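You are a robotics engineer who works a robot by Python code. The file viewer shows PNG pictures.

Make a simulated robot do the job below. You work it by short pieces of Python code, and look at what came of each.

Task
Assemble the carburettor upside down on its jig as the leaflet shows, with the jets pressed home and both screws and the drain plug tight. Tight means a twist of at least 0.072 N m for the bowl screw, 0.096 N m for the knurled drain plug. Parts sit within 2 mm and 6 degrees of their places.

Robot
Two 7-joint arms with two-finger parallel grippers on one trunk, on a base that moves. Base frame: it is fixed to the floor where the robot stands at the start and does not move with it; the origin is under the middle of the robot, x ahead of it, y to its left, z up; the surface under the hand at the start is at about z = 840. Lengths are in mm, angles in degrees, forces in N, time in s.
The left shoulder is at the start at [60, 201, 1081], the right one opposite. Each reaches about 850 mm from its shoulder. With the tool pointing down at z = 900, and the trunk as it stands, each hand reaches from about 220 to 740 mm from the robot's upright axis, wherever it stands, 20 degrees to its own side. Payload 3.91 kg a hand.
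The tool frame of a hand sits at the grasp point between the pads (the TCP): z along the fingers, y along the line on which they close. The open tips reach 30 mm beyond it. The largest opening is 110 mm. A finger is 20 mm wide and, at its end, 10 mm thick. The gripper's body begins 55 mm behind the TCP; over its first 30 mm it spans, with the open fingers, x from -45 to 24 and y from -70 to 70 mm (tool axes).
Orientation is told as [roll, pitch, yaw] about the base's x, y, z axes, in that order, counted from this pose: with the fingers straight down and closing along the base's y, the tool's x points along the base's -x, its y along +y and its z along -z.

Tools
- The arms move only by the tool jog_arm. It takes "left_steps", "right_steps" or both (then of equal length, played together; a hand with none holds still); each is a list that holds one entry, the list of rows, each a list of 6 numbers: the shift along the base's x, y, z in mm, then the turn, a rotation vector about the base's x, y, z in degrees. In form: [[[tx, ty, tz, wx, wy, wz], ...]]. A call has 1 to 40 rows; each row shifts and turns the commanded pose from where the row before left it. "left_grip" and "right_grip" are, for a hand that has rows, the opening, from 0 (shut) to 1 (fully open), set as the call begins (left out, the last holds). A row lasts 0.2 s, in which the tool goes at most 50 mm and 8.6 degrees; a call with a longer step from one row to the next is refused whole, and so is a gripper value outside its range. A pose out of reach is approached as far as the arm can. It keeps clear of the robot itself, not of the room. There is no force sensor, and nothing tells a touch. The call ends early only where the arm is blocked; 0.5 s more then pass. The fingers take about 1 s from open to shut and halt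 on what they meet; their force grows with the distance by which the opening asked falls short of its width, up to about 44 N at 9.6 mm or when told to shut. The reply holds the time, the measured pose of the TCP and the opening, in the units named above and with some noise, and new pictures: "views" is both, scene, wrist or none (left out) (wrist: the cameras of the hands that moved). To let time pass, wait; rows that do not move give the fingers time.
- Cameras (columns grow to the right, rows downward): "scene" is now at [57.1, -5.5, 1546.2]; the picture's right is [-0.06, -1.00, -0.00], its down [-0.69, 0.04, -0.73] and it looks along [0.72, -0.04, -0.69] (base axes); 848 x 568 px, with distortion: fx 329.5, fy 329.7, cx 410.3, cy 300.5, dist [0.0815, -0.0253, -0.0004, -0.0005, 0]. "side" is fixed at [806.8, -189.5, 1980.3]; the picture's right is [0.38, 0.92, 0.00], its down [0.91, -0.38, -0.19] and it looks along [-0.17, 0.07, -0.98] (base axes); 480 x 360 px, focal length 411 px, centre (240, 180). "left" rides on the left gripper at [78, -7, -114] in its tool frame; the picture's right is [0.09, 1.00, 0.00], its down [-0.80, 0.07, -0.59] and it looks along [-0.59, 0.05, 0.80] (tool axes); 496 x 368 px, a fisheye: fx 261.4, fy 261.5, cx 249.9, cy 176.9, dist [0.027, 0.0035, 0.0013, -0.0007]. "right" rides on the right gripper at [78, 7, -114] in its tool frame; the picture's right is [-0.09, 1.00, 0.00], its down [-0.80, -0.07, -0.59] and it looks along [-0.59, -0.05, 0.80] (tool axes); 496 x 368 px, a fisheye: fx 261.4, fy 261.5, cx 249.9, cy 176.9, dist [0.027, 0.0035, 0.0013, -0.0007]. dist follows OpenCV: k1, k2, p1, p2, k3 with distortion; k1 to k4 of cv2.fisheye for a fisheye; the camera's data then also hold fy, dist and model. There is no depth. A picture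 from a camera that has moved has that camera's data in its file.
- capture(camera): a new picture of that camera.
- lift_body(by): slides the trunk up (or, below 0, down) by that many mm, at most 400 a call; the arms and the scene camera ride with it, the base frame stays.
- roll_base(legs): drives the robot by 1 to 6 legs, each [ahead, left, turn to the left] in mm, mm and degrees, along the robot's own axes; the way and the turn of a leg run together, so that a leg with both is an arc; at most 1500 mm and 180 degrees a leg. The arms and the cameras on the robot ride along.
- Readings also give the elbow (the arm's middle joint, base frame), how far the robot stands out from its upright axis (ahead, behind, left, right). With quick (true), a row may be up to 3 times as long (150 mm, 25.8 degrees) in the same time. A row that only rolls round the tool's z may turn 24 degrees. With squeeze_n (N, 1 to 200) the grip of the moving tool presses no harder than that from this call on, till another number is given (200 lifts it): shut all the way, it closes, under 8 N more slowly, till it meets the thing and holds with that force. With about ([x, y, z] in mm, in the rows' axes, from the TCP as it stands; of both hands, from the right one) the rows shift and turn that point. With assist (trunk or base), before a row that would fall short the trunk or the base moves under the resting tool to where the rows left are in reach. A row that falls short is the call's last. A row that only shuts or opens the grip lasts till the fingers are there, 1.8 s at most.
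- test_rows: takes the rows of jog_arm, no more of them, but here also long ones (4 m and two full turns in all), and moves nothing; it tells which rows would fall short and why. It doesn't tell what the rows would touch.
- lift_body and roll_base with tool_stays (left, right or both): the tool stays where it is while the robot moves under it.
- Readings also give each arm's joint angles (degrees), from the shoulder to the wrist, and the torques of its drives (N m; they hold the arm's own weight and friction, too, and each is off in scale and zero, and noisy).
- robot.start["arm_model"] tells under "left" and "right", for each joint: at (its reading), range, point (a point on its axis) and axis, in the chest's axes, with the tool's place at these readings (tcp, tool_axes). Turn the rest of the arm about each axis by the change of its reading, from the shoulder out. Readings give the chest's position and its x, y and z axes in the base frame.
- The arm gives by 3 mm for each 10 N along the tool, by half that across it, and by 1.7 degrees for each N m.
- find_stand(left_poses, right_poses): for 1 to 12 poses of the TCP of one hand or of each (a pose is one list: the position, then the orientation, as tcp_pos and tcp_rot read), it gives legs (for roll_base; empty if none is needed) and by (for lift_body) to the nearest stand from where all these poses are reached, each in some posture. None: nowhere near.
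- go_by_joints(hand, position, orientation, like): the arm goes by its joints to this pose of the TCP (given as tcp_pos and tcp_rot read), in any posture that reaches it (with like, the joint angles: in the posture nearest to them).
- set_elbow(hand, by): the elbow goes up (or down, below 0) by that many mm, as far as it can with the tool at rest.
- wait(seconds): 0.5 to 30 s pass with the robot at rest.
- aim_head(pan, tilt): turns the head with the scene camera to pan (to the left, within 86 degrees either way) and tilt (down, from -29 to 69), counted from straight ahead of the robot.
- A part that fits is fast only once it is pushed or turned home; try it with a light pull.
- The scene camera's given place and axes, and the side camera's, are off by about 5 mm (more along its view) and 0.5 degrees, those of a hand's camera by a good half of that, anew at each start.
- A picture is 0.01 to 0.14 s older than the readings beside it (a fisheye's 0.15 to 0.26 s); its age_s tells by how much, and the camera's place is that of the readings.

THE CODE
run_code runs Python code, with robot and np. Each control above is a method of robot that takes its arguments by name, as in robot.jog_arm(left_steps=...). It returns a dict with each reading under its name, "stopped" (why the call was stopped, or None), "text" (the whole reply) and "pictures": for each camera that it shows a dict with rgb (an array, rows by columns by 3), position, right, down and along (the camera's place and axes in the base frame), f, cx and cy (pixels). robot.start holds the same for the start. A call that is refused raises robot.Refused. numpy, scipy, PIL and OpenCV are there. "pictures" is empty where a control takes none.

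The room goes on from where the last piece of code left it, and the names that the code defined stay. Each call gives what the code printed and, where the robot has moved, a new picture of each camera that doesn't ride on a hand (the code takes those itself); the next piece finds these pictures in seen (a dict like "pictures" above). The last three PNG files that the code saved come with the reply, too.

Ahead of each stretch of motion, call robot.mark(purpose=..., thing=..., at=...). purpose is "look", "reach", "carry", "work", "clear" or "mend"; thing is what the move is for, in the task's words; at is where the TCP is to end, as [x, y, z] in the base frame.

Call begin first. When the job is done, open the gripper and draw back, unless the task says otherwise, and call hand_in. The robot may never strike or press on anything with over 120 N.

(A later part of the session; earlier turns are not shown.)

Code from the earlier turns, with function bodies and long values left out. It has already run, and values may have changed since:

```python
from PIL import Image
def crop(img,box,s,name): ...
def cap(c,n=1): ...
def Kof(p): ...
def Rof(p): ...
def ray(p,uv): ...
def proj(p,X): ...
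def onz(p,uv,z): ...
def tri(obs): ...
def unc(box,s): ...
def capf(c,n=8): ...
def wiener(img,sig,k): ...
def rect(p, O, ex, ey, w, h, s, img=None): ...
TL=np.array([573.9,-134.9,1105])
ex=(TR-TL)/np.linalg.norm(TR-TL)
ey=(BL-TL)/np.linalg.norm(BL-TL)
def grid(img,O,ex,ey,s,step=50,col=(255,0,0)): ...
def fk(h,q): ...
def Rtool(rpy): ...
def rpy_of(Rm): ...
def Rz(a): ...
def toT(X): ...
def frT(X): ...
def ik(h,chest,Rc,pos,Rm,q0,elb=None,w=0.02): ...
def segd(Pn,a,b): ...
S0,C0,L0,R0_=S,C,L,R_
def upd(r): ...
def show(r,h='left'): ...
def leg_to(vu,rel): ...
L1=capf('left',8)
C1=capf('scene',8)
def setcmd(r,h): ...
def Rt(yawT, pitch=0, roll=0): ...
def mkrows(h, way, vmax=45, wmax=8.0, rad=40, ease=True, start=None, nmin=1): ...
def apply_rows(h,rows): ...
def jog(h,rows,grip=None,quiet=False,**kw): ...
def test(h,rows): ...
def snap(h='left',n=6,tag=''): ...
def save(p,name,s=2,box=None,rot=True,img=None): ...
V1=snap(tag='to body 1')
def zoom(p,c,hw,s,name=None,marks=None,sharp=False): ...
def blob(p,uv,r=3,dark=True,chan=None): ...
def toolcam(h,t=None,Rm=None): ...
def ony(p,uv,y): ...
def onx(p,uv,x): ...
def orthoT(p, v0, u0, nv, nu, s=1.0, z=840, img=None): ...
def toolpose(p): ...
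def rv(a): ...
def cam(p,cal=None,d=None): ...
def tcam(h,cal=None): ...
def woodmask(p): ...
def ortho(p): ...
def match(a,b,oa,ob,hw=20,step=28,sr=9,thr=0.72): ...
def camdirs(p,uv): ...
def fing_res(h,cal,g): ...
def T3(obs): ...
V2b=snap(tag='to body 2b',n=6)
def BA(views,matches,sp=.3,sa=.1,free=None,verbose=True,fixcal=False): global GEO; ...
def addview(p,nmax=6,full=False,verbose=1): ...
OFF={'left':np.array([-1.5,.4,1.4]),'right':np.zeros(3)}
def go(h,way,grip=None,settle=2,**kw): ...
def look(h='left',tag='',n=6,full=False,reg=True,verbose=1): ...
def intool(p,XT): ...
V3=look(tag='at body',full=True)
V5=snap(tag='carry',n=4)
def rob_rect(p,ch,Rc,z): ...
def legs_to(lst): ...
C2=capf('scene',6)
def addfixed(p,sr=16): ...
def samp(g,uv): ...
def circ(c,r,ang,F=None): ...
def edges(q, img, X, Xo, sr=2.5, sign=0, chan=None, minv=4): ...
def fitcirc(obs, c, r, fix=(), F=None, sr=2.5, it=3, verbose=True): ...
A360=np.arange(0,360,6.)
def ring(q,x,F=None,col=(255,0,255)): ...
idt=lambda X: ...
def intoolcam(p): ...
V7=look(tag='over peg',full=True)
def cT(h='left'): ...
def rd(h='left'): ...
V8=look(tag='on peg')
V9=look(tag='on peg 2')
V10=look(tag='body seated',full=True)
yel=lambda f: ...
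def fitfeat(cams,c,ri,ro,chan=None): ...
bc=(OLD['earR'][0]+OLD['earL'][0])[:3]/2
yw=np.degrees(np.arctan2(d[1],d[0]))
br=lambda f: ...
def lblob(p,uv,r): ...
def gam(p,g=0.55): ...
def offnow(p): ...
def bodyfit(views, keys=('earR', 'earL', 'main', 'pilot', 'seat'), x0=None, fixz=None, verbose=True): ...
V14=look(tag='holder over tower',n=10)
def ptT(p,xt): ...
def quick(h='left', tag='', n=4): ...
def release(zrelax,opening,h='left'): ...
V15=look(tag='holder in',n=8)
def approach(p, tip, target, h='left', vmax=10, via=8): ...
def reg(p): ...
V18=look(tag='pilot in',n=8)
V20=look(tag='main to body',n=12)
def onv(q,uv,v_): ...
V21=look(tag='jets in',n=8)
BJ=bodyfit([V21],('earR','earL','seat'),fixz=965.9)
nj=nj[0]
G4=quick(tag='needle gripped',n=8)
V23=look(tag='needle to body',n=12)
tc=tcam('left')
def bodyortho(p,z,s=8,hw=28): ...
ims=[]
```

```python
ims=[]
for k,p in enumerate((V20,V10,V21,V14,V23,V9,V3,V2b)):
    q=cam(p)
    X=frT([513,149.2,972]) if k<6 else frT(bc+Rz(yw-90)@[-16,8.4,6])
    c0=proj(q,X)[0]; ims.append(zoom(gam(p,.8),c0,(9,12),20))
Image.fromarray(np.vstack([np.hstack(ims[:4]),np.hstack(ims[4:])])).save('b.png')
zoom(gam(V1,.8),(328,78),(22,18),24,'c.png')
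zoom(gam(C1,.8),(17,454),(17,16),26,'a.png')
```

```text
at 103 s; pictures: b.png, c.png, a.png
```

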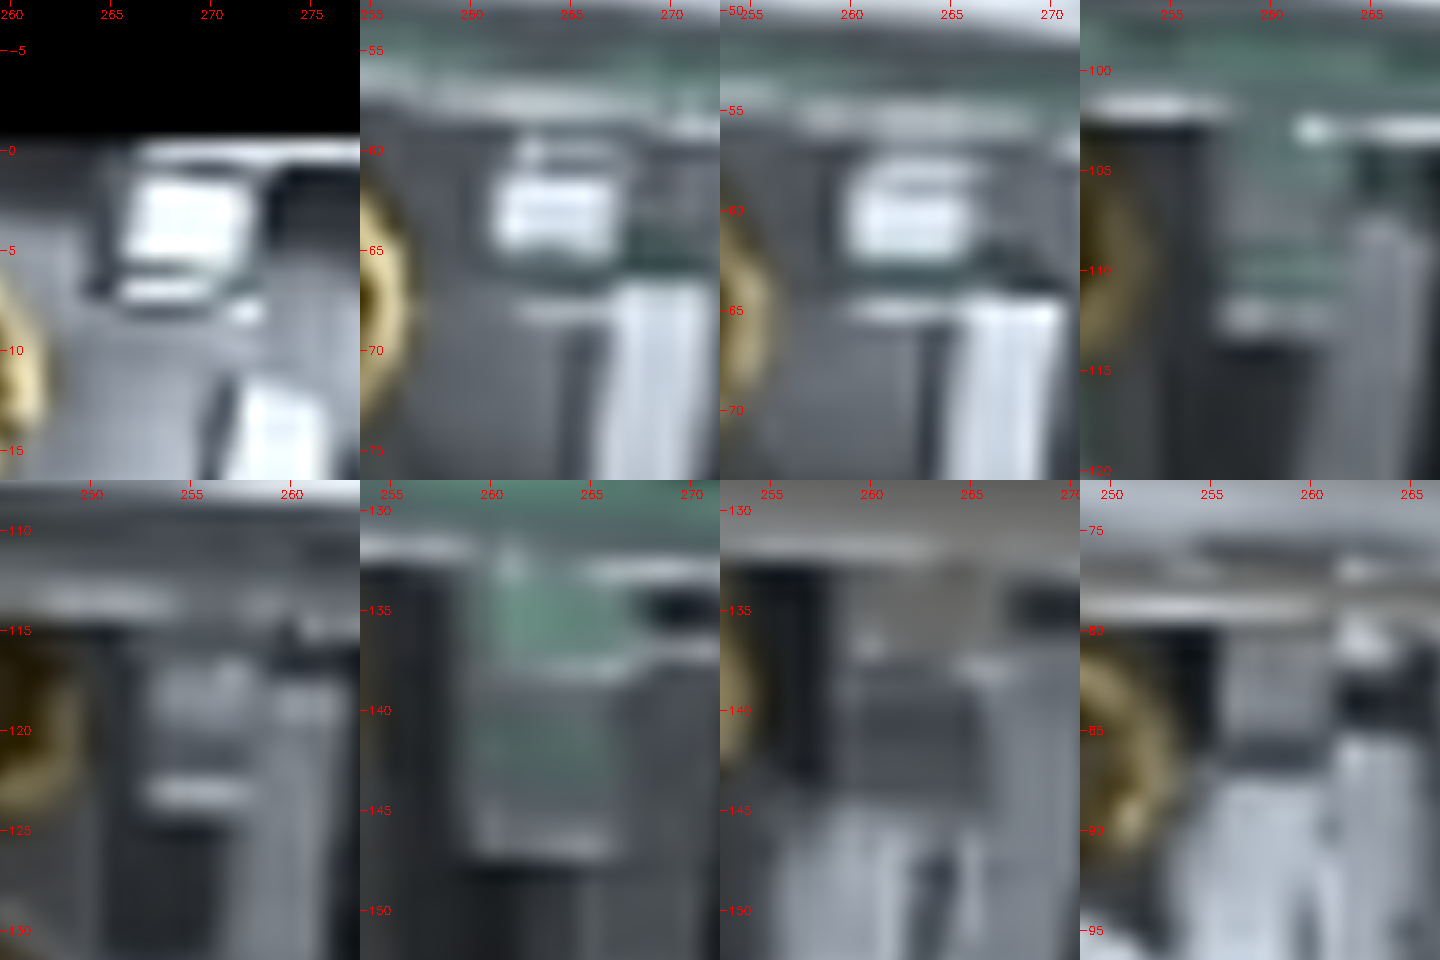

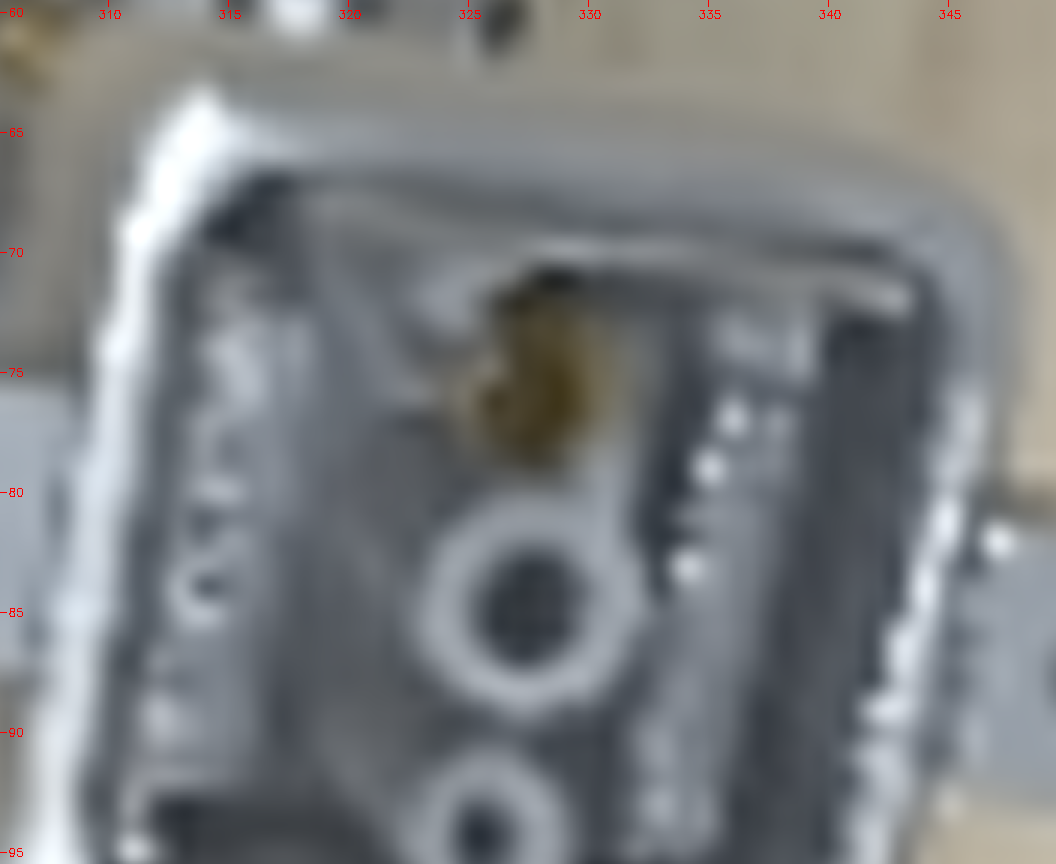

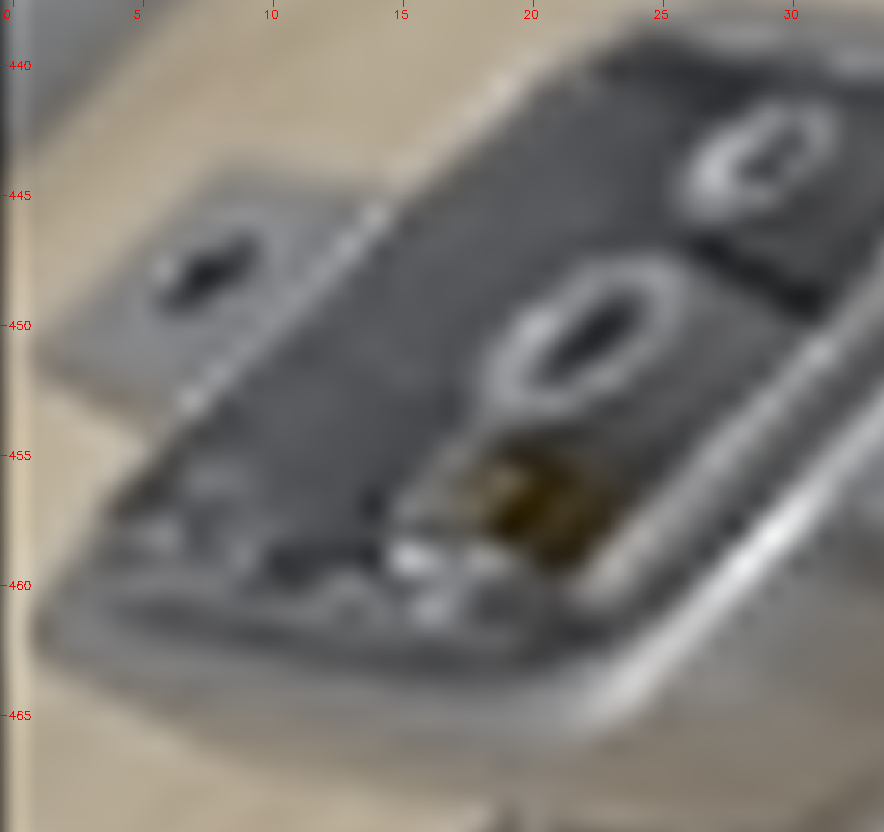

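```python
b=bodyfit([V23,V21],('earR','earL','seat'),fixz=965.9); BJ=b
SEAT=b[:3]+Rz(b[3])@[-10.8,0,-4.6]; print(SEAT)
print(fitcirc([(cam(p),A360,-1,yel) for p in(V20,V21,V18,V15)],SEAT,4.6,sr=1.5))
tip=np.array([-5.95,.05,44.5])
e=SEAT+[0,0,5]-ptT(V23,tip); e[1]+=.3; c=cT()+e
r=go('left',[(c+[0,0,22],None),(c,None)],vmax=10,rad=3,quiet=True,settle=4)
Q=quick(n=10); b=bodyfit([Q],('earR','earL'),fixz=965.9); print('err',ptT(Q,tip)-SEAT)
zoom(gam(Q,.6),(245,143),(16,22),22,'a.png',[ring(cam(Q),np.r_[SEAT,3.2])])
```

```text
body [529.12 141.13 965.9    0.37] dr [0.02 0.06 0.06] medres 0.14
[518.32 141.06 961.3 ]
circle [517.9  140.9  962.88   4.68] n [60, 60, 60, 60] medres 0.12
[517.9  140.9  962.88   4.68]
  tool T [ 512.5   140.56 1011.35] off [-0.14 -0.18  0.33] rot off [ 0.03 -0.18  0.03] n 176 torq [-3.51, -6.29, 1.04, -4.02, 0.06, 0.02, -0.1]
body [529.27 141.26 965.9    0.34] dr [-0.05 -0.  ] medres 0.11
err [ 0.26 -0.43  5.57]
at 105 s; pictures: scene, side, a.png
```

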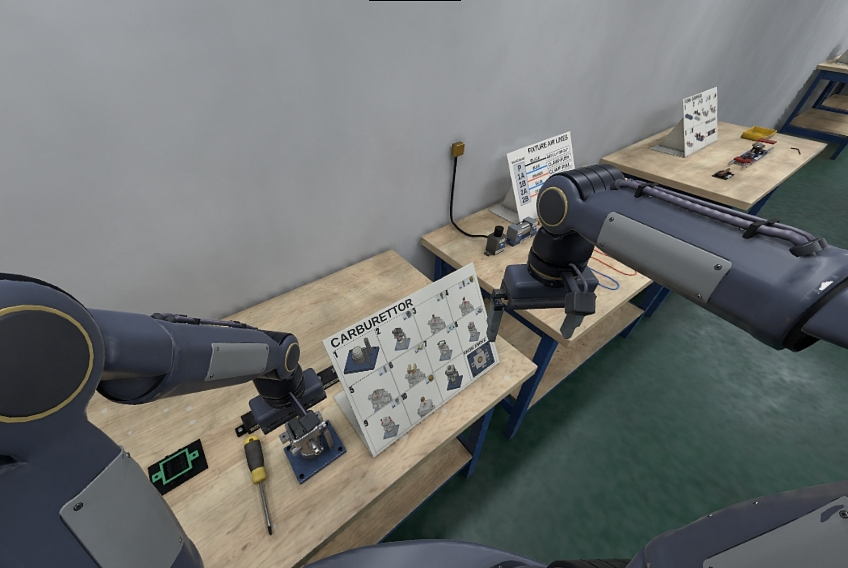

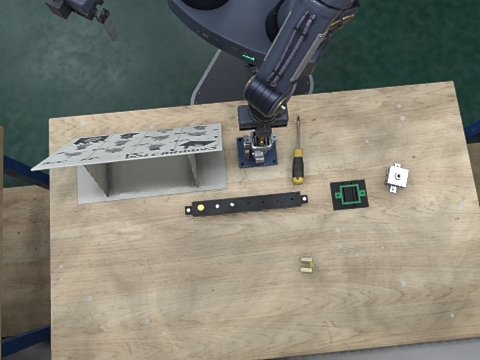

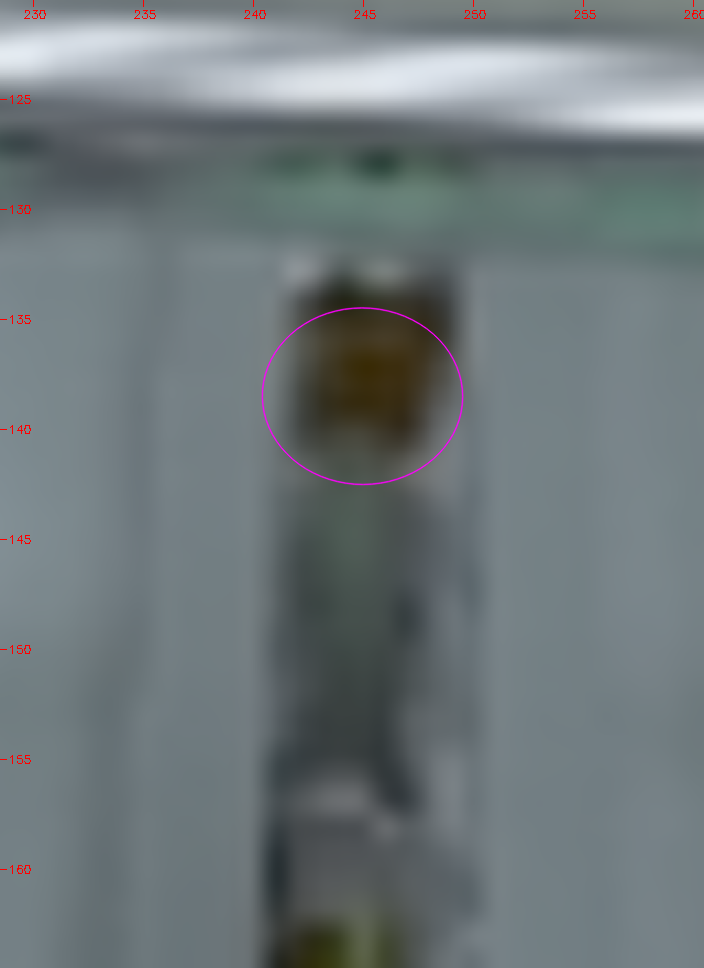

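```python
SEAT=np.array([518.3,141.1,961.6]); tip=np.array([-5.8,.05,43.8])
c=cT()+[-.1,.45,0]
r=go('left',[(c+[0,0,-1.5],None),(c+[0,0,-6.2],None)],vmax=1.8,rad=.5,ease=False,quiet=True,settle=4)
Q=quick(n=10); b=bodyfit([Q],('earR','earL'),fixz=965.9); print('err',ptT(Q,tip)-SEAT)
zoom(gam(Q,.6),(245,143),(16,22),22,'a.png',[ring(cam(Q),np.r_[SEAT,3.2])])
```

```text
tool T [ 512.49  141.64 1007.59] off [-0.05  0.45  2.77] rot off [ 0.05 -0.18  0.06] n 174 torq [-3.24, -5.19, 1.15, -3.6, 0.12, -0.29, -0.11]
body [529.19 141.04 965.9    0.36] dr [-0.03  0.01] medres 0.10
err [0.13 0.64 2.21]
at 107 s; pictures: scene, side, a.png
```

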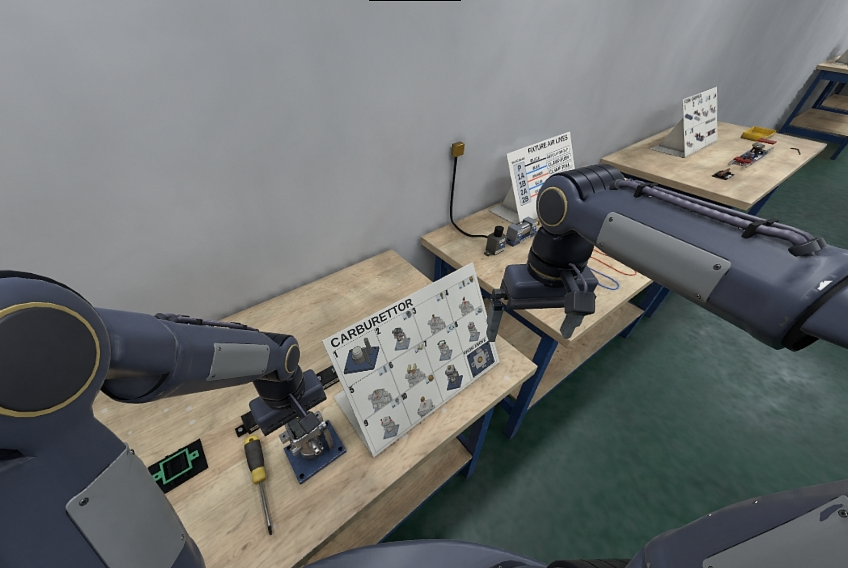

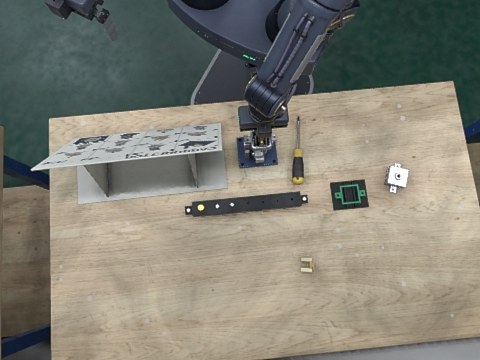

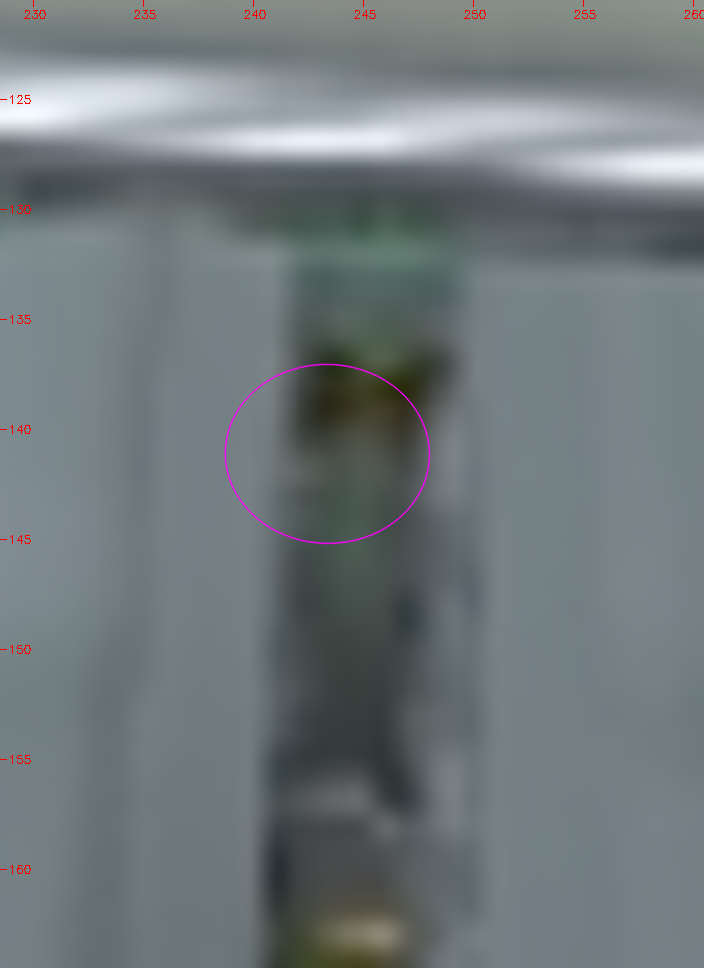

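```python
c=cT()
r=go('left',[([c[0],c[1]-.45,1007.8],None)],vmax=3,ease=False,quiet=True,settle=3)
Q=quick(n=6); e=SEAT-[0,.05,0]-ptT(Q,tip); print('err',-e)
c=cT()+[e[0]*.8,e[1]*.8,0]
r=go('left',[([c[0],c[1],1007.6],None),([c[0],c[1],1005.6],None)],vmax=1,rad=.1,ease=False,quiet=True,settle=3)
Q=quick(n=14); b=bodyfit([Q],('earR','earL'),fixz=965.9); print('err',ptT(Q,tip)-SEAT)
zoom(gam(Q,.6),(245,143),(16,22),22,'a.png',[ring(cam(Q),np.r_[SEAT,3.2])])
```

```text
tool T [ 513.33  140.79 1008.05] off [0.8  0.05 0.25] rot off [ 0.03 -0.17  0.03] n 176 torq [-3.67, -6.51, 1.06, -3.79, 0.06, 0.01, -0.08]
err [ 0.96 -0.18  2.67]
  tool T [ 511.75  140.5  1007.66] off [-0.01 -0.38  2.06] rot off [ 0.04 -0.18  0.02] n 178 torq [-3.23, -5.31, 1.24, -3.32, 0.15, -0.13, -0.09]
body [529.17 141.12 965.9    0.46] dr [-0.   -0.08] medres 0.11
err [-0.61 -0.52  2.28]
at 109 s; pictures: scene, side, a.png
```

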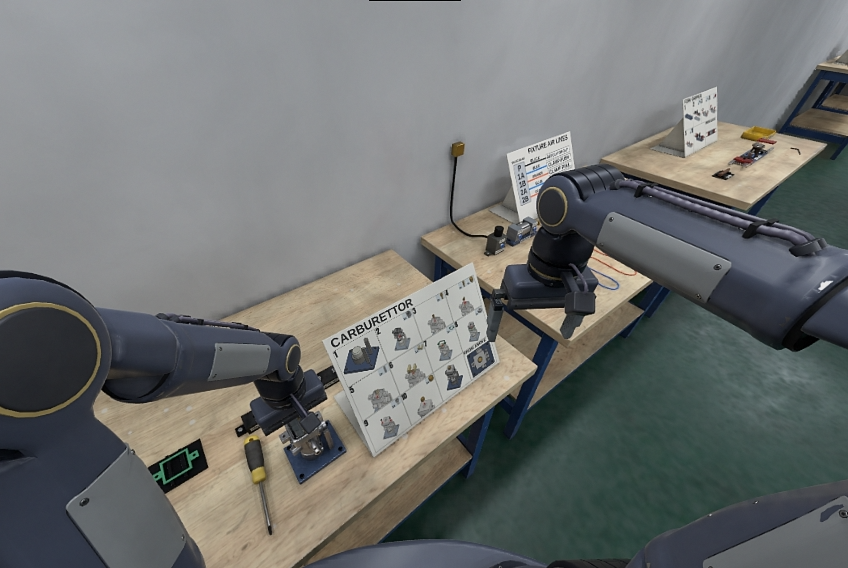

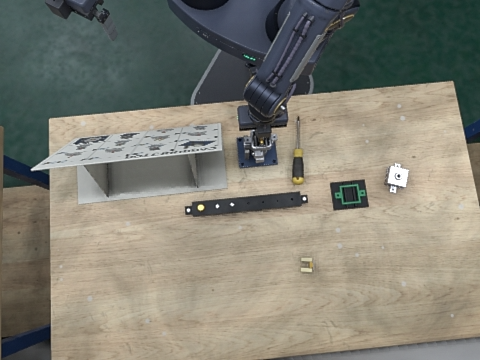

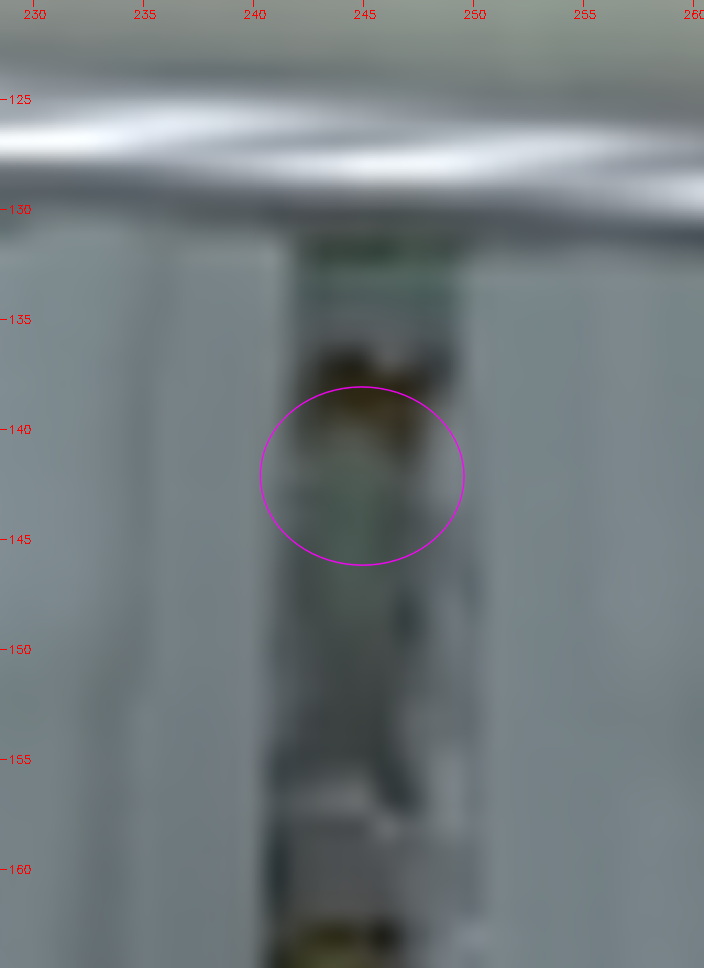

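```python
tG4=toT(cam(G4)['T'][0]); print(tG4)
hole=np.array([678.85,95.63,861.7])
robot.mark(purpose='mend',thing='valve needle',at=frT(tG4).tolist())
c=cT(); OFF['left']=np.array([-.4,-.1,1.0]); tg=np.array([hole[0]-5.75,hole[1]-.05,tG4[2]])
r=go('left',[([c[0],c[1],1022],None)],vmax=10,settle=0,ease=False,quiet=True)
r=go('left',[([c[0],c[1],1045],None),([560,141,1050],None),([650,135,1030],None),([tg[0],tg[1]+2,965],None),(tg+[0,0,9]-OFF['left'],None)],vmax=40,rad=35,quiet=True,settle=4)
Q=quick(n=10); print('err',ptT(Q,tip)-hole)
zoom(gam(Q,.45),(245,143),(16,22),22,'a.png',[ring(cam(Q),np.r_[hole,3.2])])
```

```text
[673.21  95.1  900.86]
  tool T [673.16  95.32 909.02] off [-0.34 -0.36  0.16] rot off [ 0.01 -0.19  0.03] n 86 torq [-6.23, -14.54, 0.36, -4.16, 0.03, 0.08, -0.09]
err [ 0.26 -0.25  3.54]
at 113 s; pictures: scene, side, a.png
```

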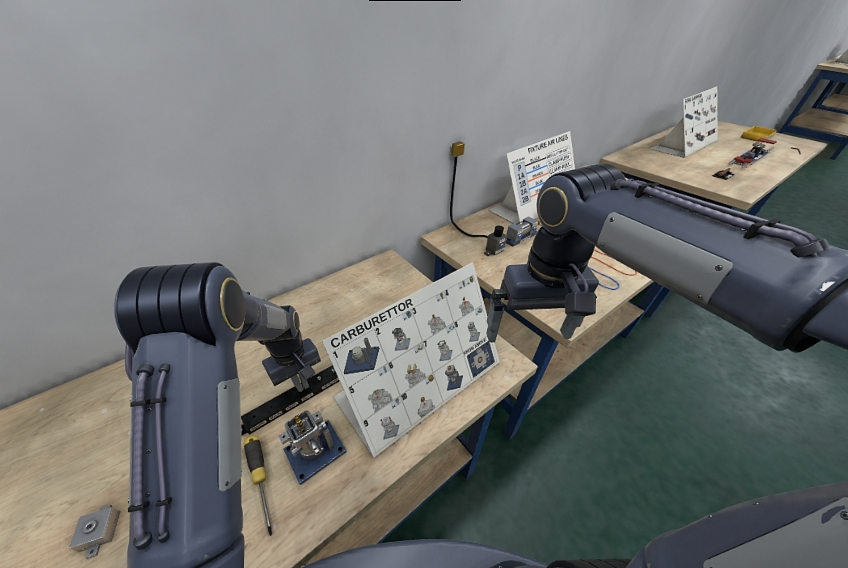

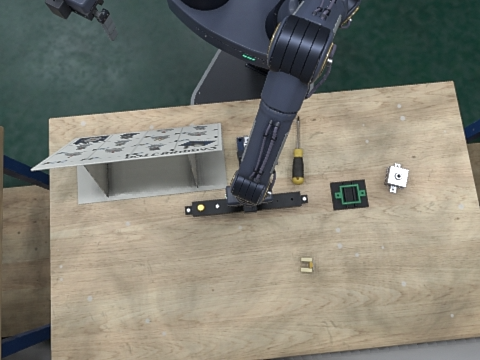

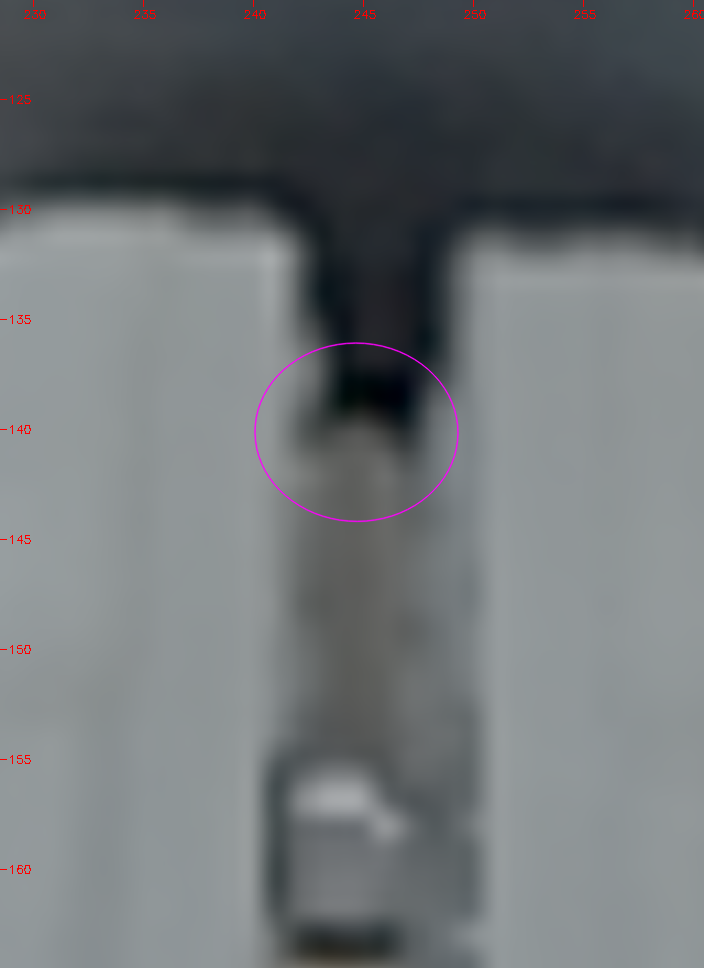

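```python
c=cT()+[-.05,.1,0]
r=go('left',[([c[0],c[1],900.2],None)],vmax=2.2,ease=False,quiet=True,settle=3)
Q=quick(n=8); z=toT(cam(Q)['T'][0])[2]
assert z<901.7
jog('left',np.zeros((1,6)),grip=9,quiet=True)
r=go('left',[([c[0],c[1],905.2],None)],vmax=3,ease=False,quiet=True,settle=3)
Q=quick(n=10); print(intool(Q,nj))
zoom(gam(Q,.55),(245,147),(16,22),22,'a.png',[proj(cam(Q),frT(nj)),ring(cam(Q),np.r_[hole,2.5]),ring(cam(Q),np.r_[nj,2.5])])
```

```text
tool T [672.95  95.24 901.  ] off [-0.5  -0.54  0.8 ] rot off [ 0.02 -0.17  0.03] n 73 torq [-6.44, -14.7, 0.33, -4.06, 0.05, 0.0, -0.09]
  tool T [672.88  95.01 905.94] off [-0.57 -0.77  0.74] rot off [ 0.07 -0.12  0.03] n 82 torq [-6.05, -14.08, 0.38, -4.19, 0.05, 0.02, -0.12]
[-6.14  0.58 28.89]
at 116 s; pictures: scene, side, a.png
```

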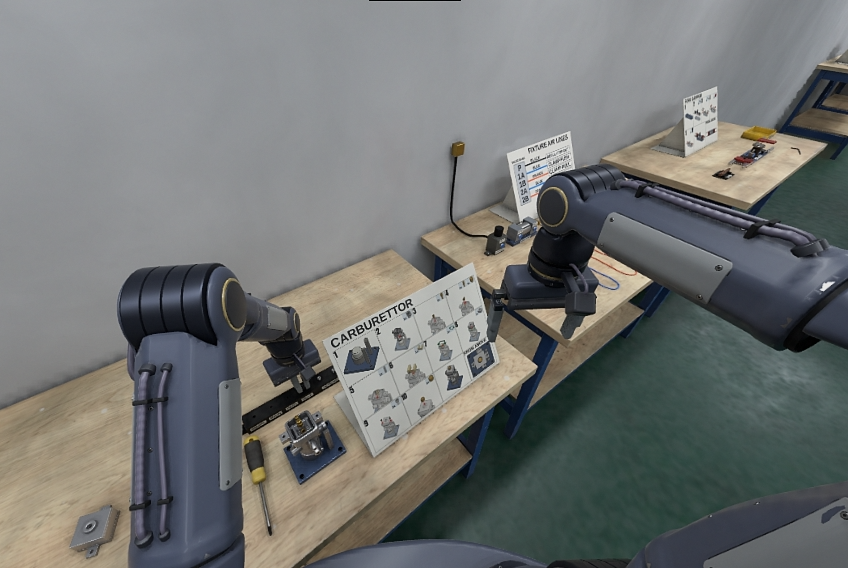

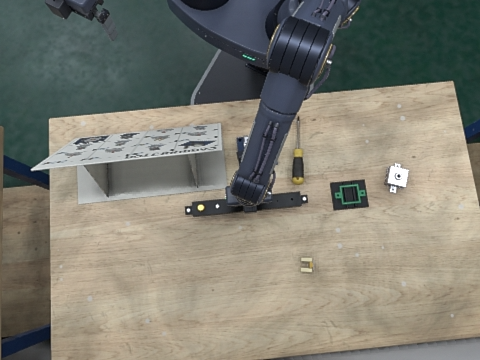

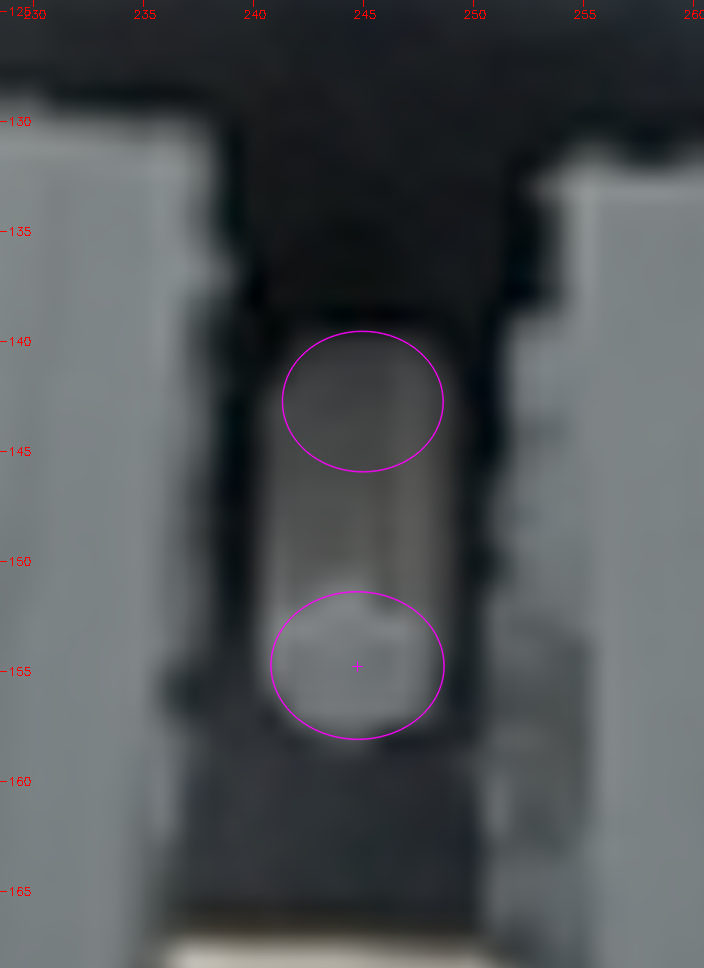

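```python
r=go('left',[(cT()+[.1,.25,-.4],None)],quiet=True,settle=1)
r=jog('left',np.zeros((1,6)),grip=0)
G5=quick(tag='needle regripped',n=10); nt=intool(G5,nj); print(nt)
assert r['left_gripper_width']>1.5
robot.mark(purpose='carry',thing='valve needle',at=frT([512,141,1008]).tolist())
c=cT()
r=go('left',[(c+[0,0,12],None)],vmax=6,settle=2,ease=False,quiet=True)
Q=quick(n=10); print(r['left_gripper_width'])
Image.fromarray(np.hstack([zoom(gam(G5,.55),(245,145),(14,22),20,None,[proj(cam(G5),frT(nj))]),zoom(gam(Q,.55),(245,145),(14,22),20)])).save('a.png')
```

```text
left t 117.0 T [674.26  96.4  906.4 ] meas-cmd [0.71 0.37 1.6 ] [-0.   0.   0.1] w 3.0 q [-11.2, 52.9, -25.8, 88.6, 0.3, 39.6, 28.4] elb [ 497.  190. 1353.]
  tool T [673.36  95.76 905.32] off [-0.19 -0.27  0.52] rot off [ 0.1  -0.09  0.03] n 82 torq [-6.31, -14.67, 0.3, -4.04, 0.06, 0.05, -0.08]
[-5.68 -0.18 28.26]
  tool T [673.35  95.98 917.38] off [-0.2  -0.05  0.58] rot off [ 0.06 -0.14  0.06] n 110 torq [-6.06, -13.7, 0.48, -4.4, 0.03, 0.08, -0.1]
3.0
at 118 s; pictures: scene, side, a.png
```

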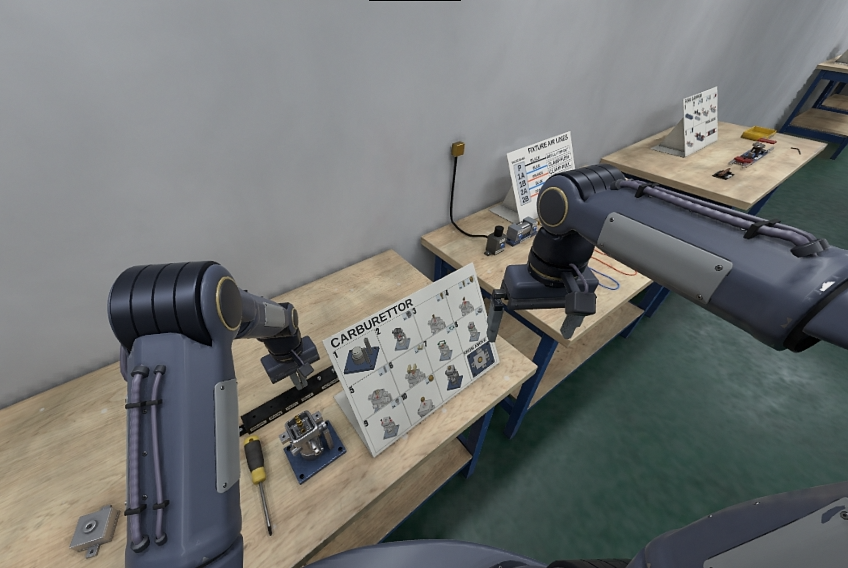

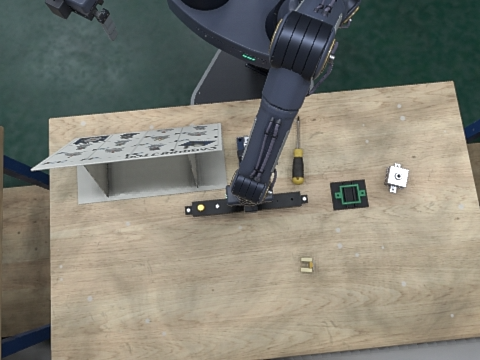

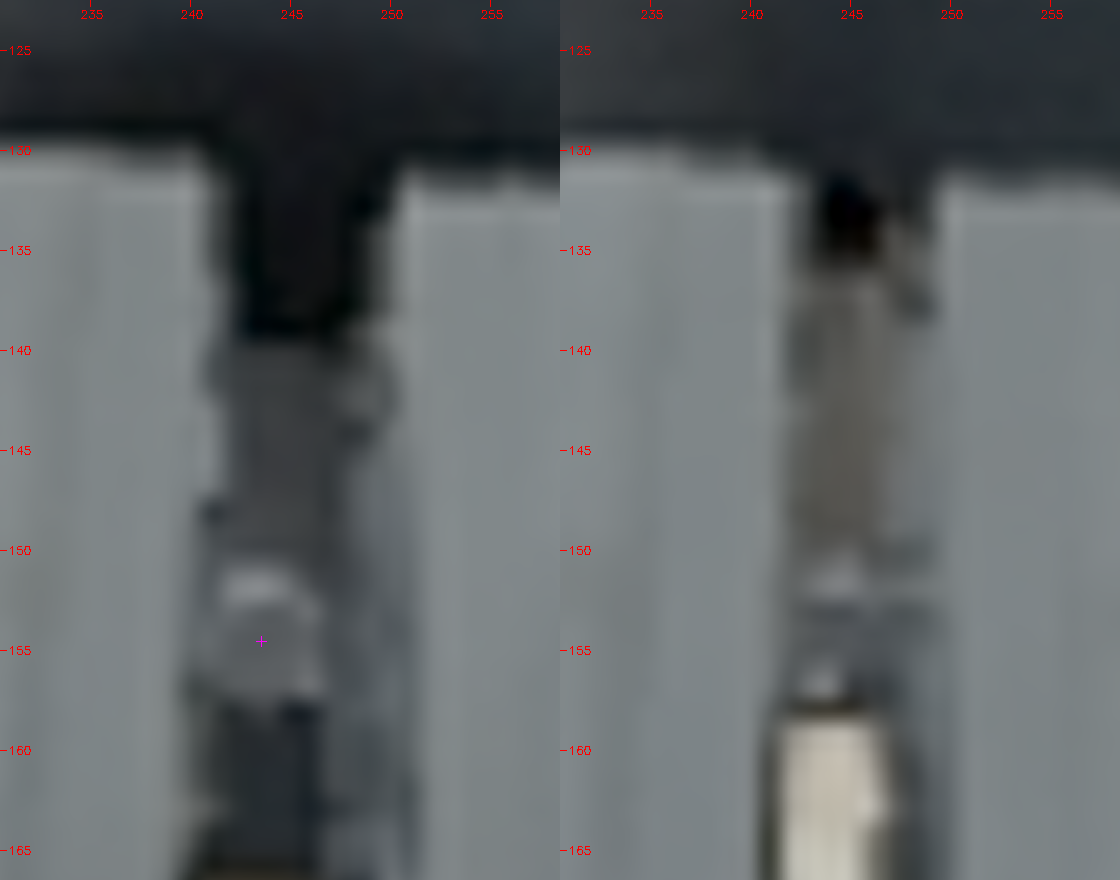

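```python
tip=np.array([-5.55,.05,48.3]); print(proj(tcam('left'),[[-5.55+2.3,0,48.3]]))
c=cT(); OFF['left']=np.array([0,0,.4]); tg=np.array([SEAT[0]-5.68,SEAT[1]-.05,1013])
r=go('left',[(c+[0,3,50],None),([650,138,1040],None),([560,141,1054],None),([tg[0],tg[1],1046],None)],vmax=40,rad=40,quiet=True,settle=0)
r=go('left',[(tg-OFF['left'],None)],vmax=10,quiet=True,settle=4)
Q=quick(n=8); e=ptT(Q,tip)-SEAT; print('err',e)
c=cT()-[e[0]*.6,e[1]*.6,0]
r=go('left',[(c+[0,0,-1],None),([c[0],c[1],1006.8],None)],vmax=1.5,rad=.3,ease=False,quiet=True,settle=3)
Q=quick(n=12); b=bodyfit([Q],('earR','earL'),fixz=965.9); print('err',ptT(Q,tip)-SEAT)
zoom(gam(Q,.6),(245,143),(16,22),22,'a.png',[ring(cam(Q),np.r_[SEAT,3.2])])
```

```text
[[244.54 136.61]]
  tool T [ 512.68  141.11 1012.98] off [0.06 0.06 0.38] rot off [ 0.11 -0.09  0.  ] n 182 torq [-3.52, -6.4, 1.08, -4.06, 0.05, 0.04, -0.09]
err [0.   0.15 3.09]
  tool T [ 512.59  140.74 1007.73] off [-0.03 -0.22  0.93] rot off [ 0.09 -0.11  0.03] n 174 torq [-3.45, -5.89, 1.25, -3.74, 0.13, 0.02, -0.09]
body [529.21 141.14 965.9    0.37] dr [-0.03  0.  ] medres 0.09
err [-0.07 -0.23 -2.16]
at 124 s; pictures: scene, side, a.png
```

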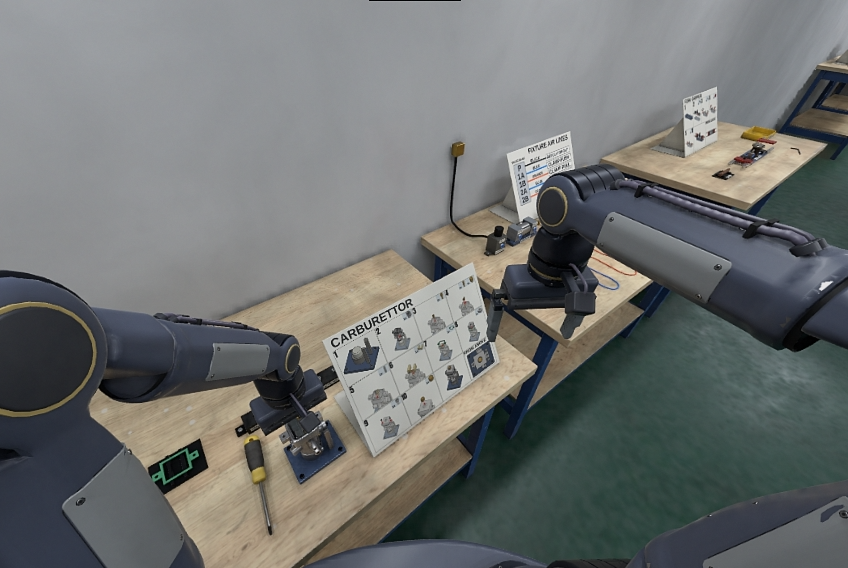

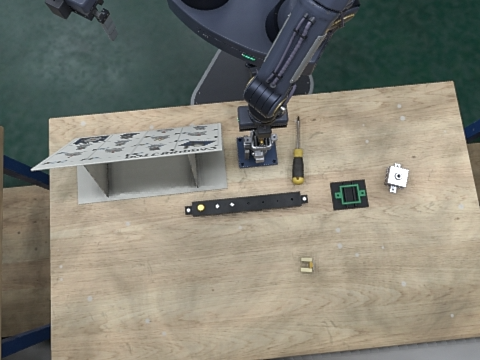

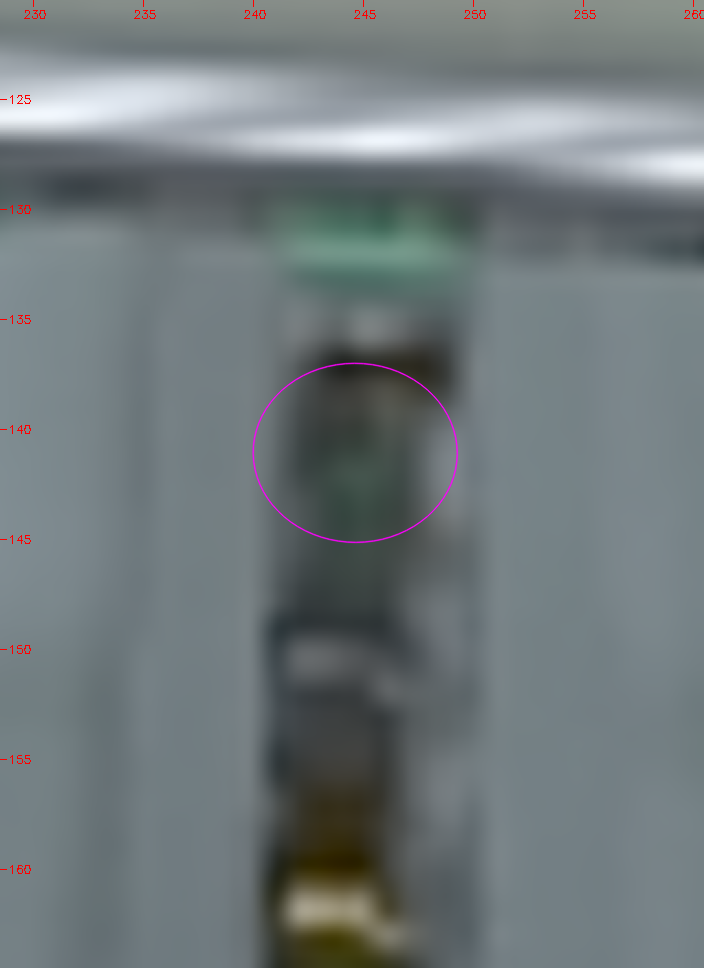

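```python
jog('left',np.zeros((1,6)),grip=9,quiet=True)
robot.mark(purpose='clear',thing='valve needle',at=frT([550,141,1036]).tolist())
Q=quick(n=8)
c=cT()
r=go('left',[([c[0],c[1],1034],None),([548,141,1040],None)],vmax=20,rad=8,quiet=True,settle=3,grip=30)
V24=look(tag='needle in',n=12); q=cam(V24); b=bodyfit([V24],('earR','earL'),fixz=965.9)
zoom(gam(V24,.7),proj(q,frT(SEAT))[0]+[0,8],(24,22),18,'a.png',[ring(q,np.r_[SEAT,4.65])])
zoom(gam(Q,.6),(245,143),(16,22),18,'b.png',[ring(cam(Q),np.r_[SEAT,3.2])])
```

```text
tool T [ 512.43  140.35 1007.77] off [-0.19 -0.61  0.97] rot off [ 0.11 -0.05  0.01] n 174 torq [-3.07, -5.6, 1.02, -3.58, 0.02, -0.07, -0.09]
matches [66, 64, 64, 63, 63, 57, 65]
  view needle in dT [-0.22 -1.07 -1.36] [-0.07 -0.02  0.  ] sd [0.07 0.07 0.12 0.02 0.02 0.01]
median res 0.32
tool T [ 547.72  139.6  1040.1 ] (read [ 547.94  140.67 1041.46] ) off [-0.28 -1.4   0.1 ] rot off [0.13 0.03 0.01]
body [529.23 140.97 965.9    0.29] dr [0.13 0.13] medres 0.14
at 126 s; pictures: scene, side, a.png, b.png
```

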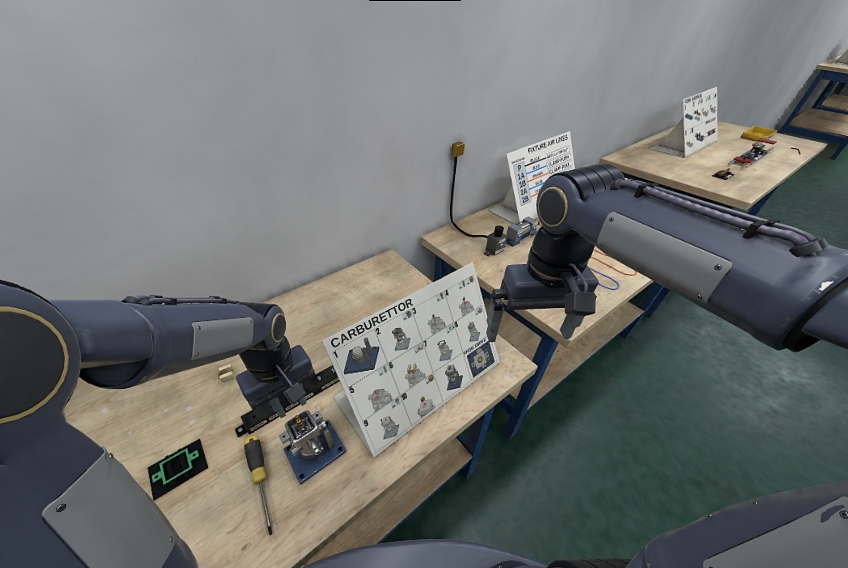

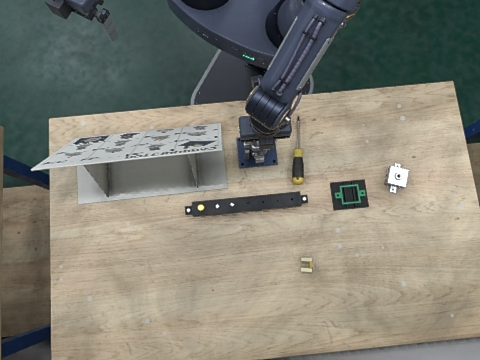

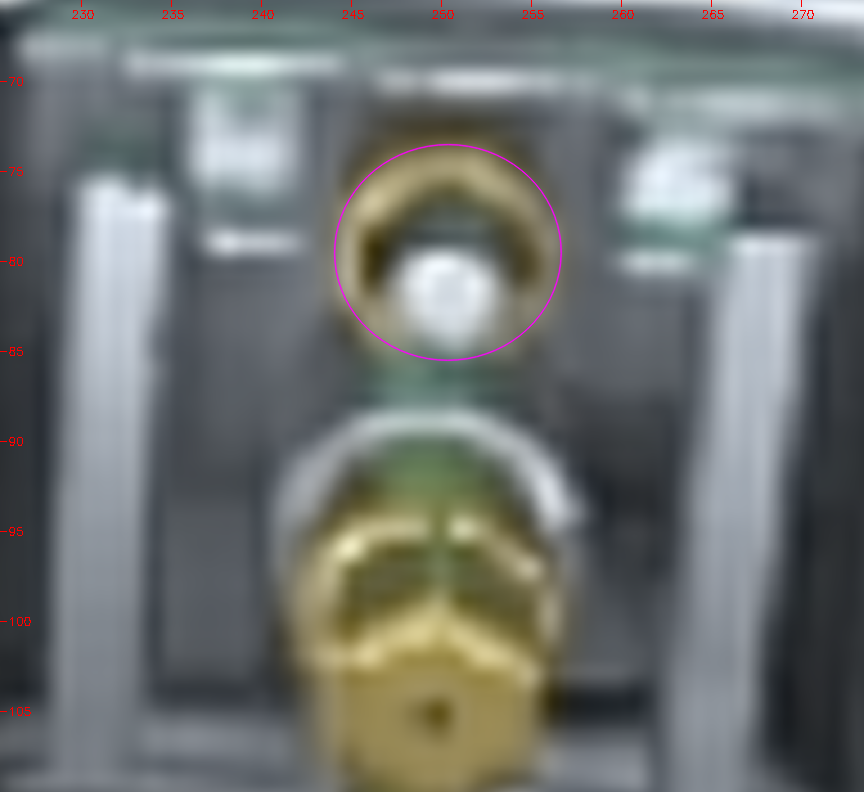

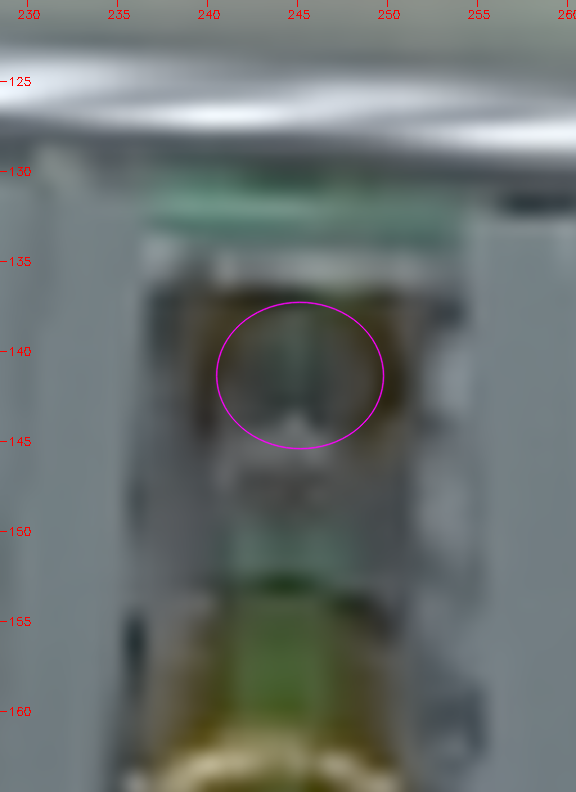

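```python
print('needle top',T3([(V24,(250.2,81.8)),(Q,(244.6,146.6))]))
FL0=frT([872,232,850]); ims=[]
for p,hw in((V5,18),(C0,11),(C2,12),(S0,12)):
    ims.append(zoom(gam(p,.9),proj(cam(p),FL0)[0],(hw,hw),int(540/2/hw))[:520,:520])
Image.fromarray(np.vstack([np.hstack(ims[:2]),np.hstack(ims[2:])])).save('a.png')
Image.fromarray(np.hstack([rect(cam(p),TL+frT([-3,4,-3])+125*ex+115*ey,ex,ey,90,90,8) for p in(L1,V23)])).save('b.png')
```

```text
needle top (array([517.79, 140.79, 969.83]), array([-0.07, -0.01,  0.07,  0.01]))
at 126 s; pictures: a.png, b.png
```

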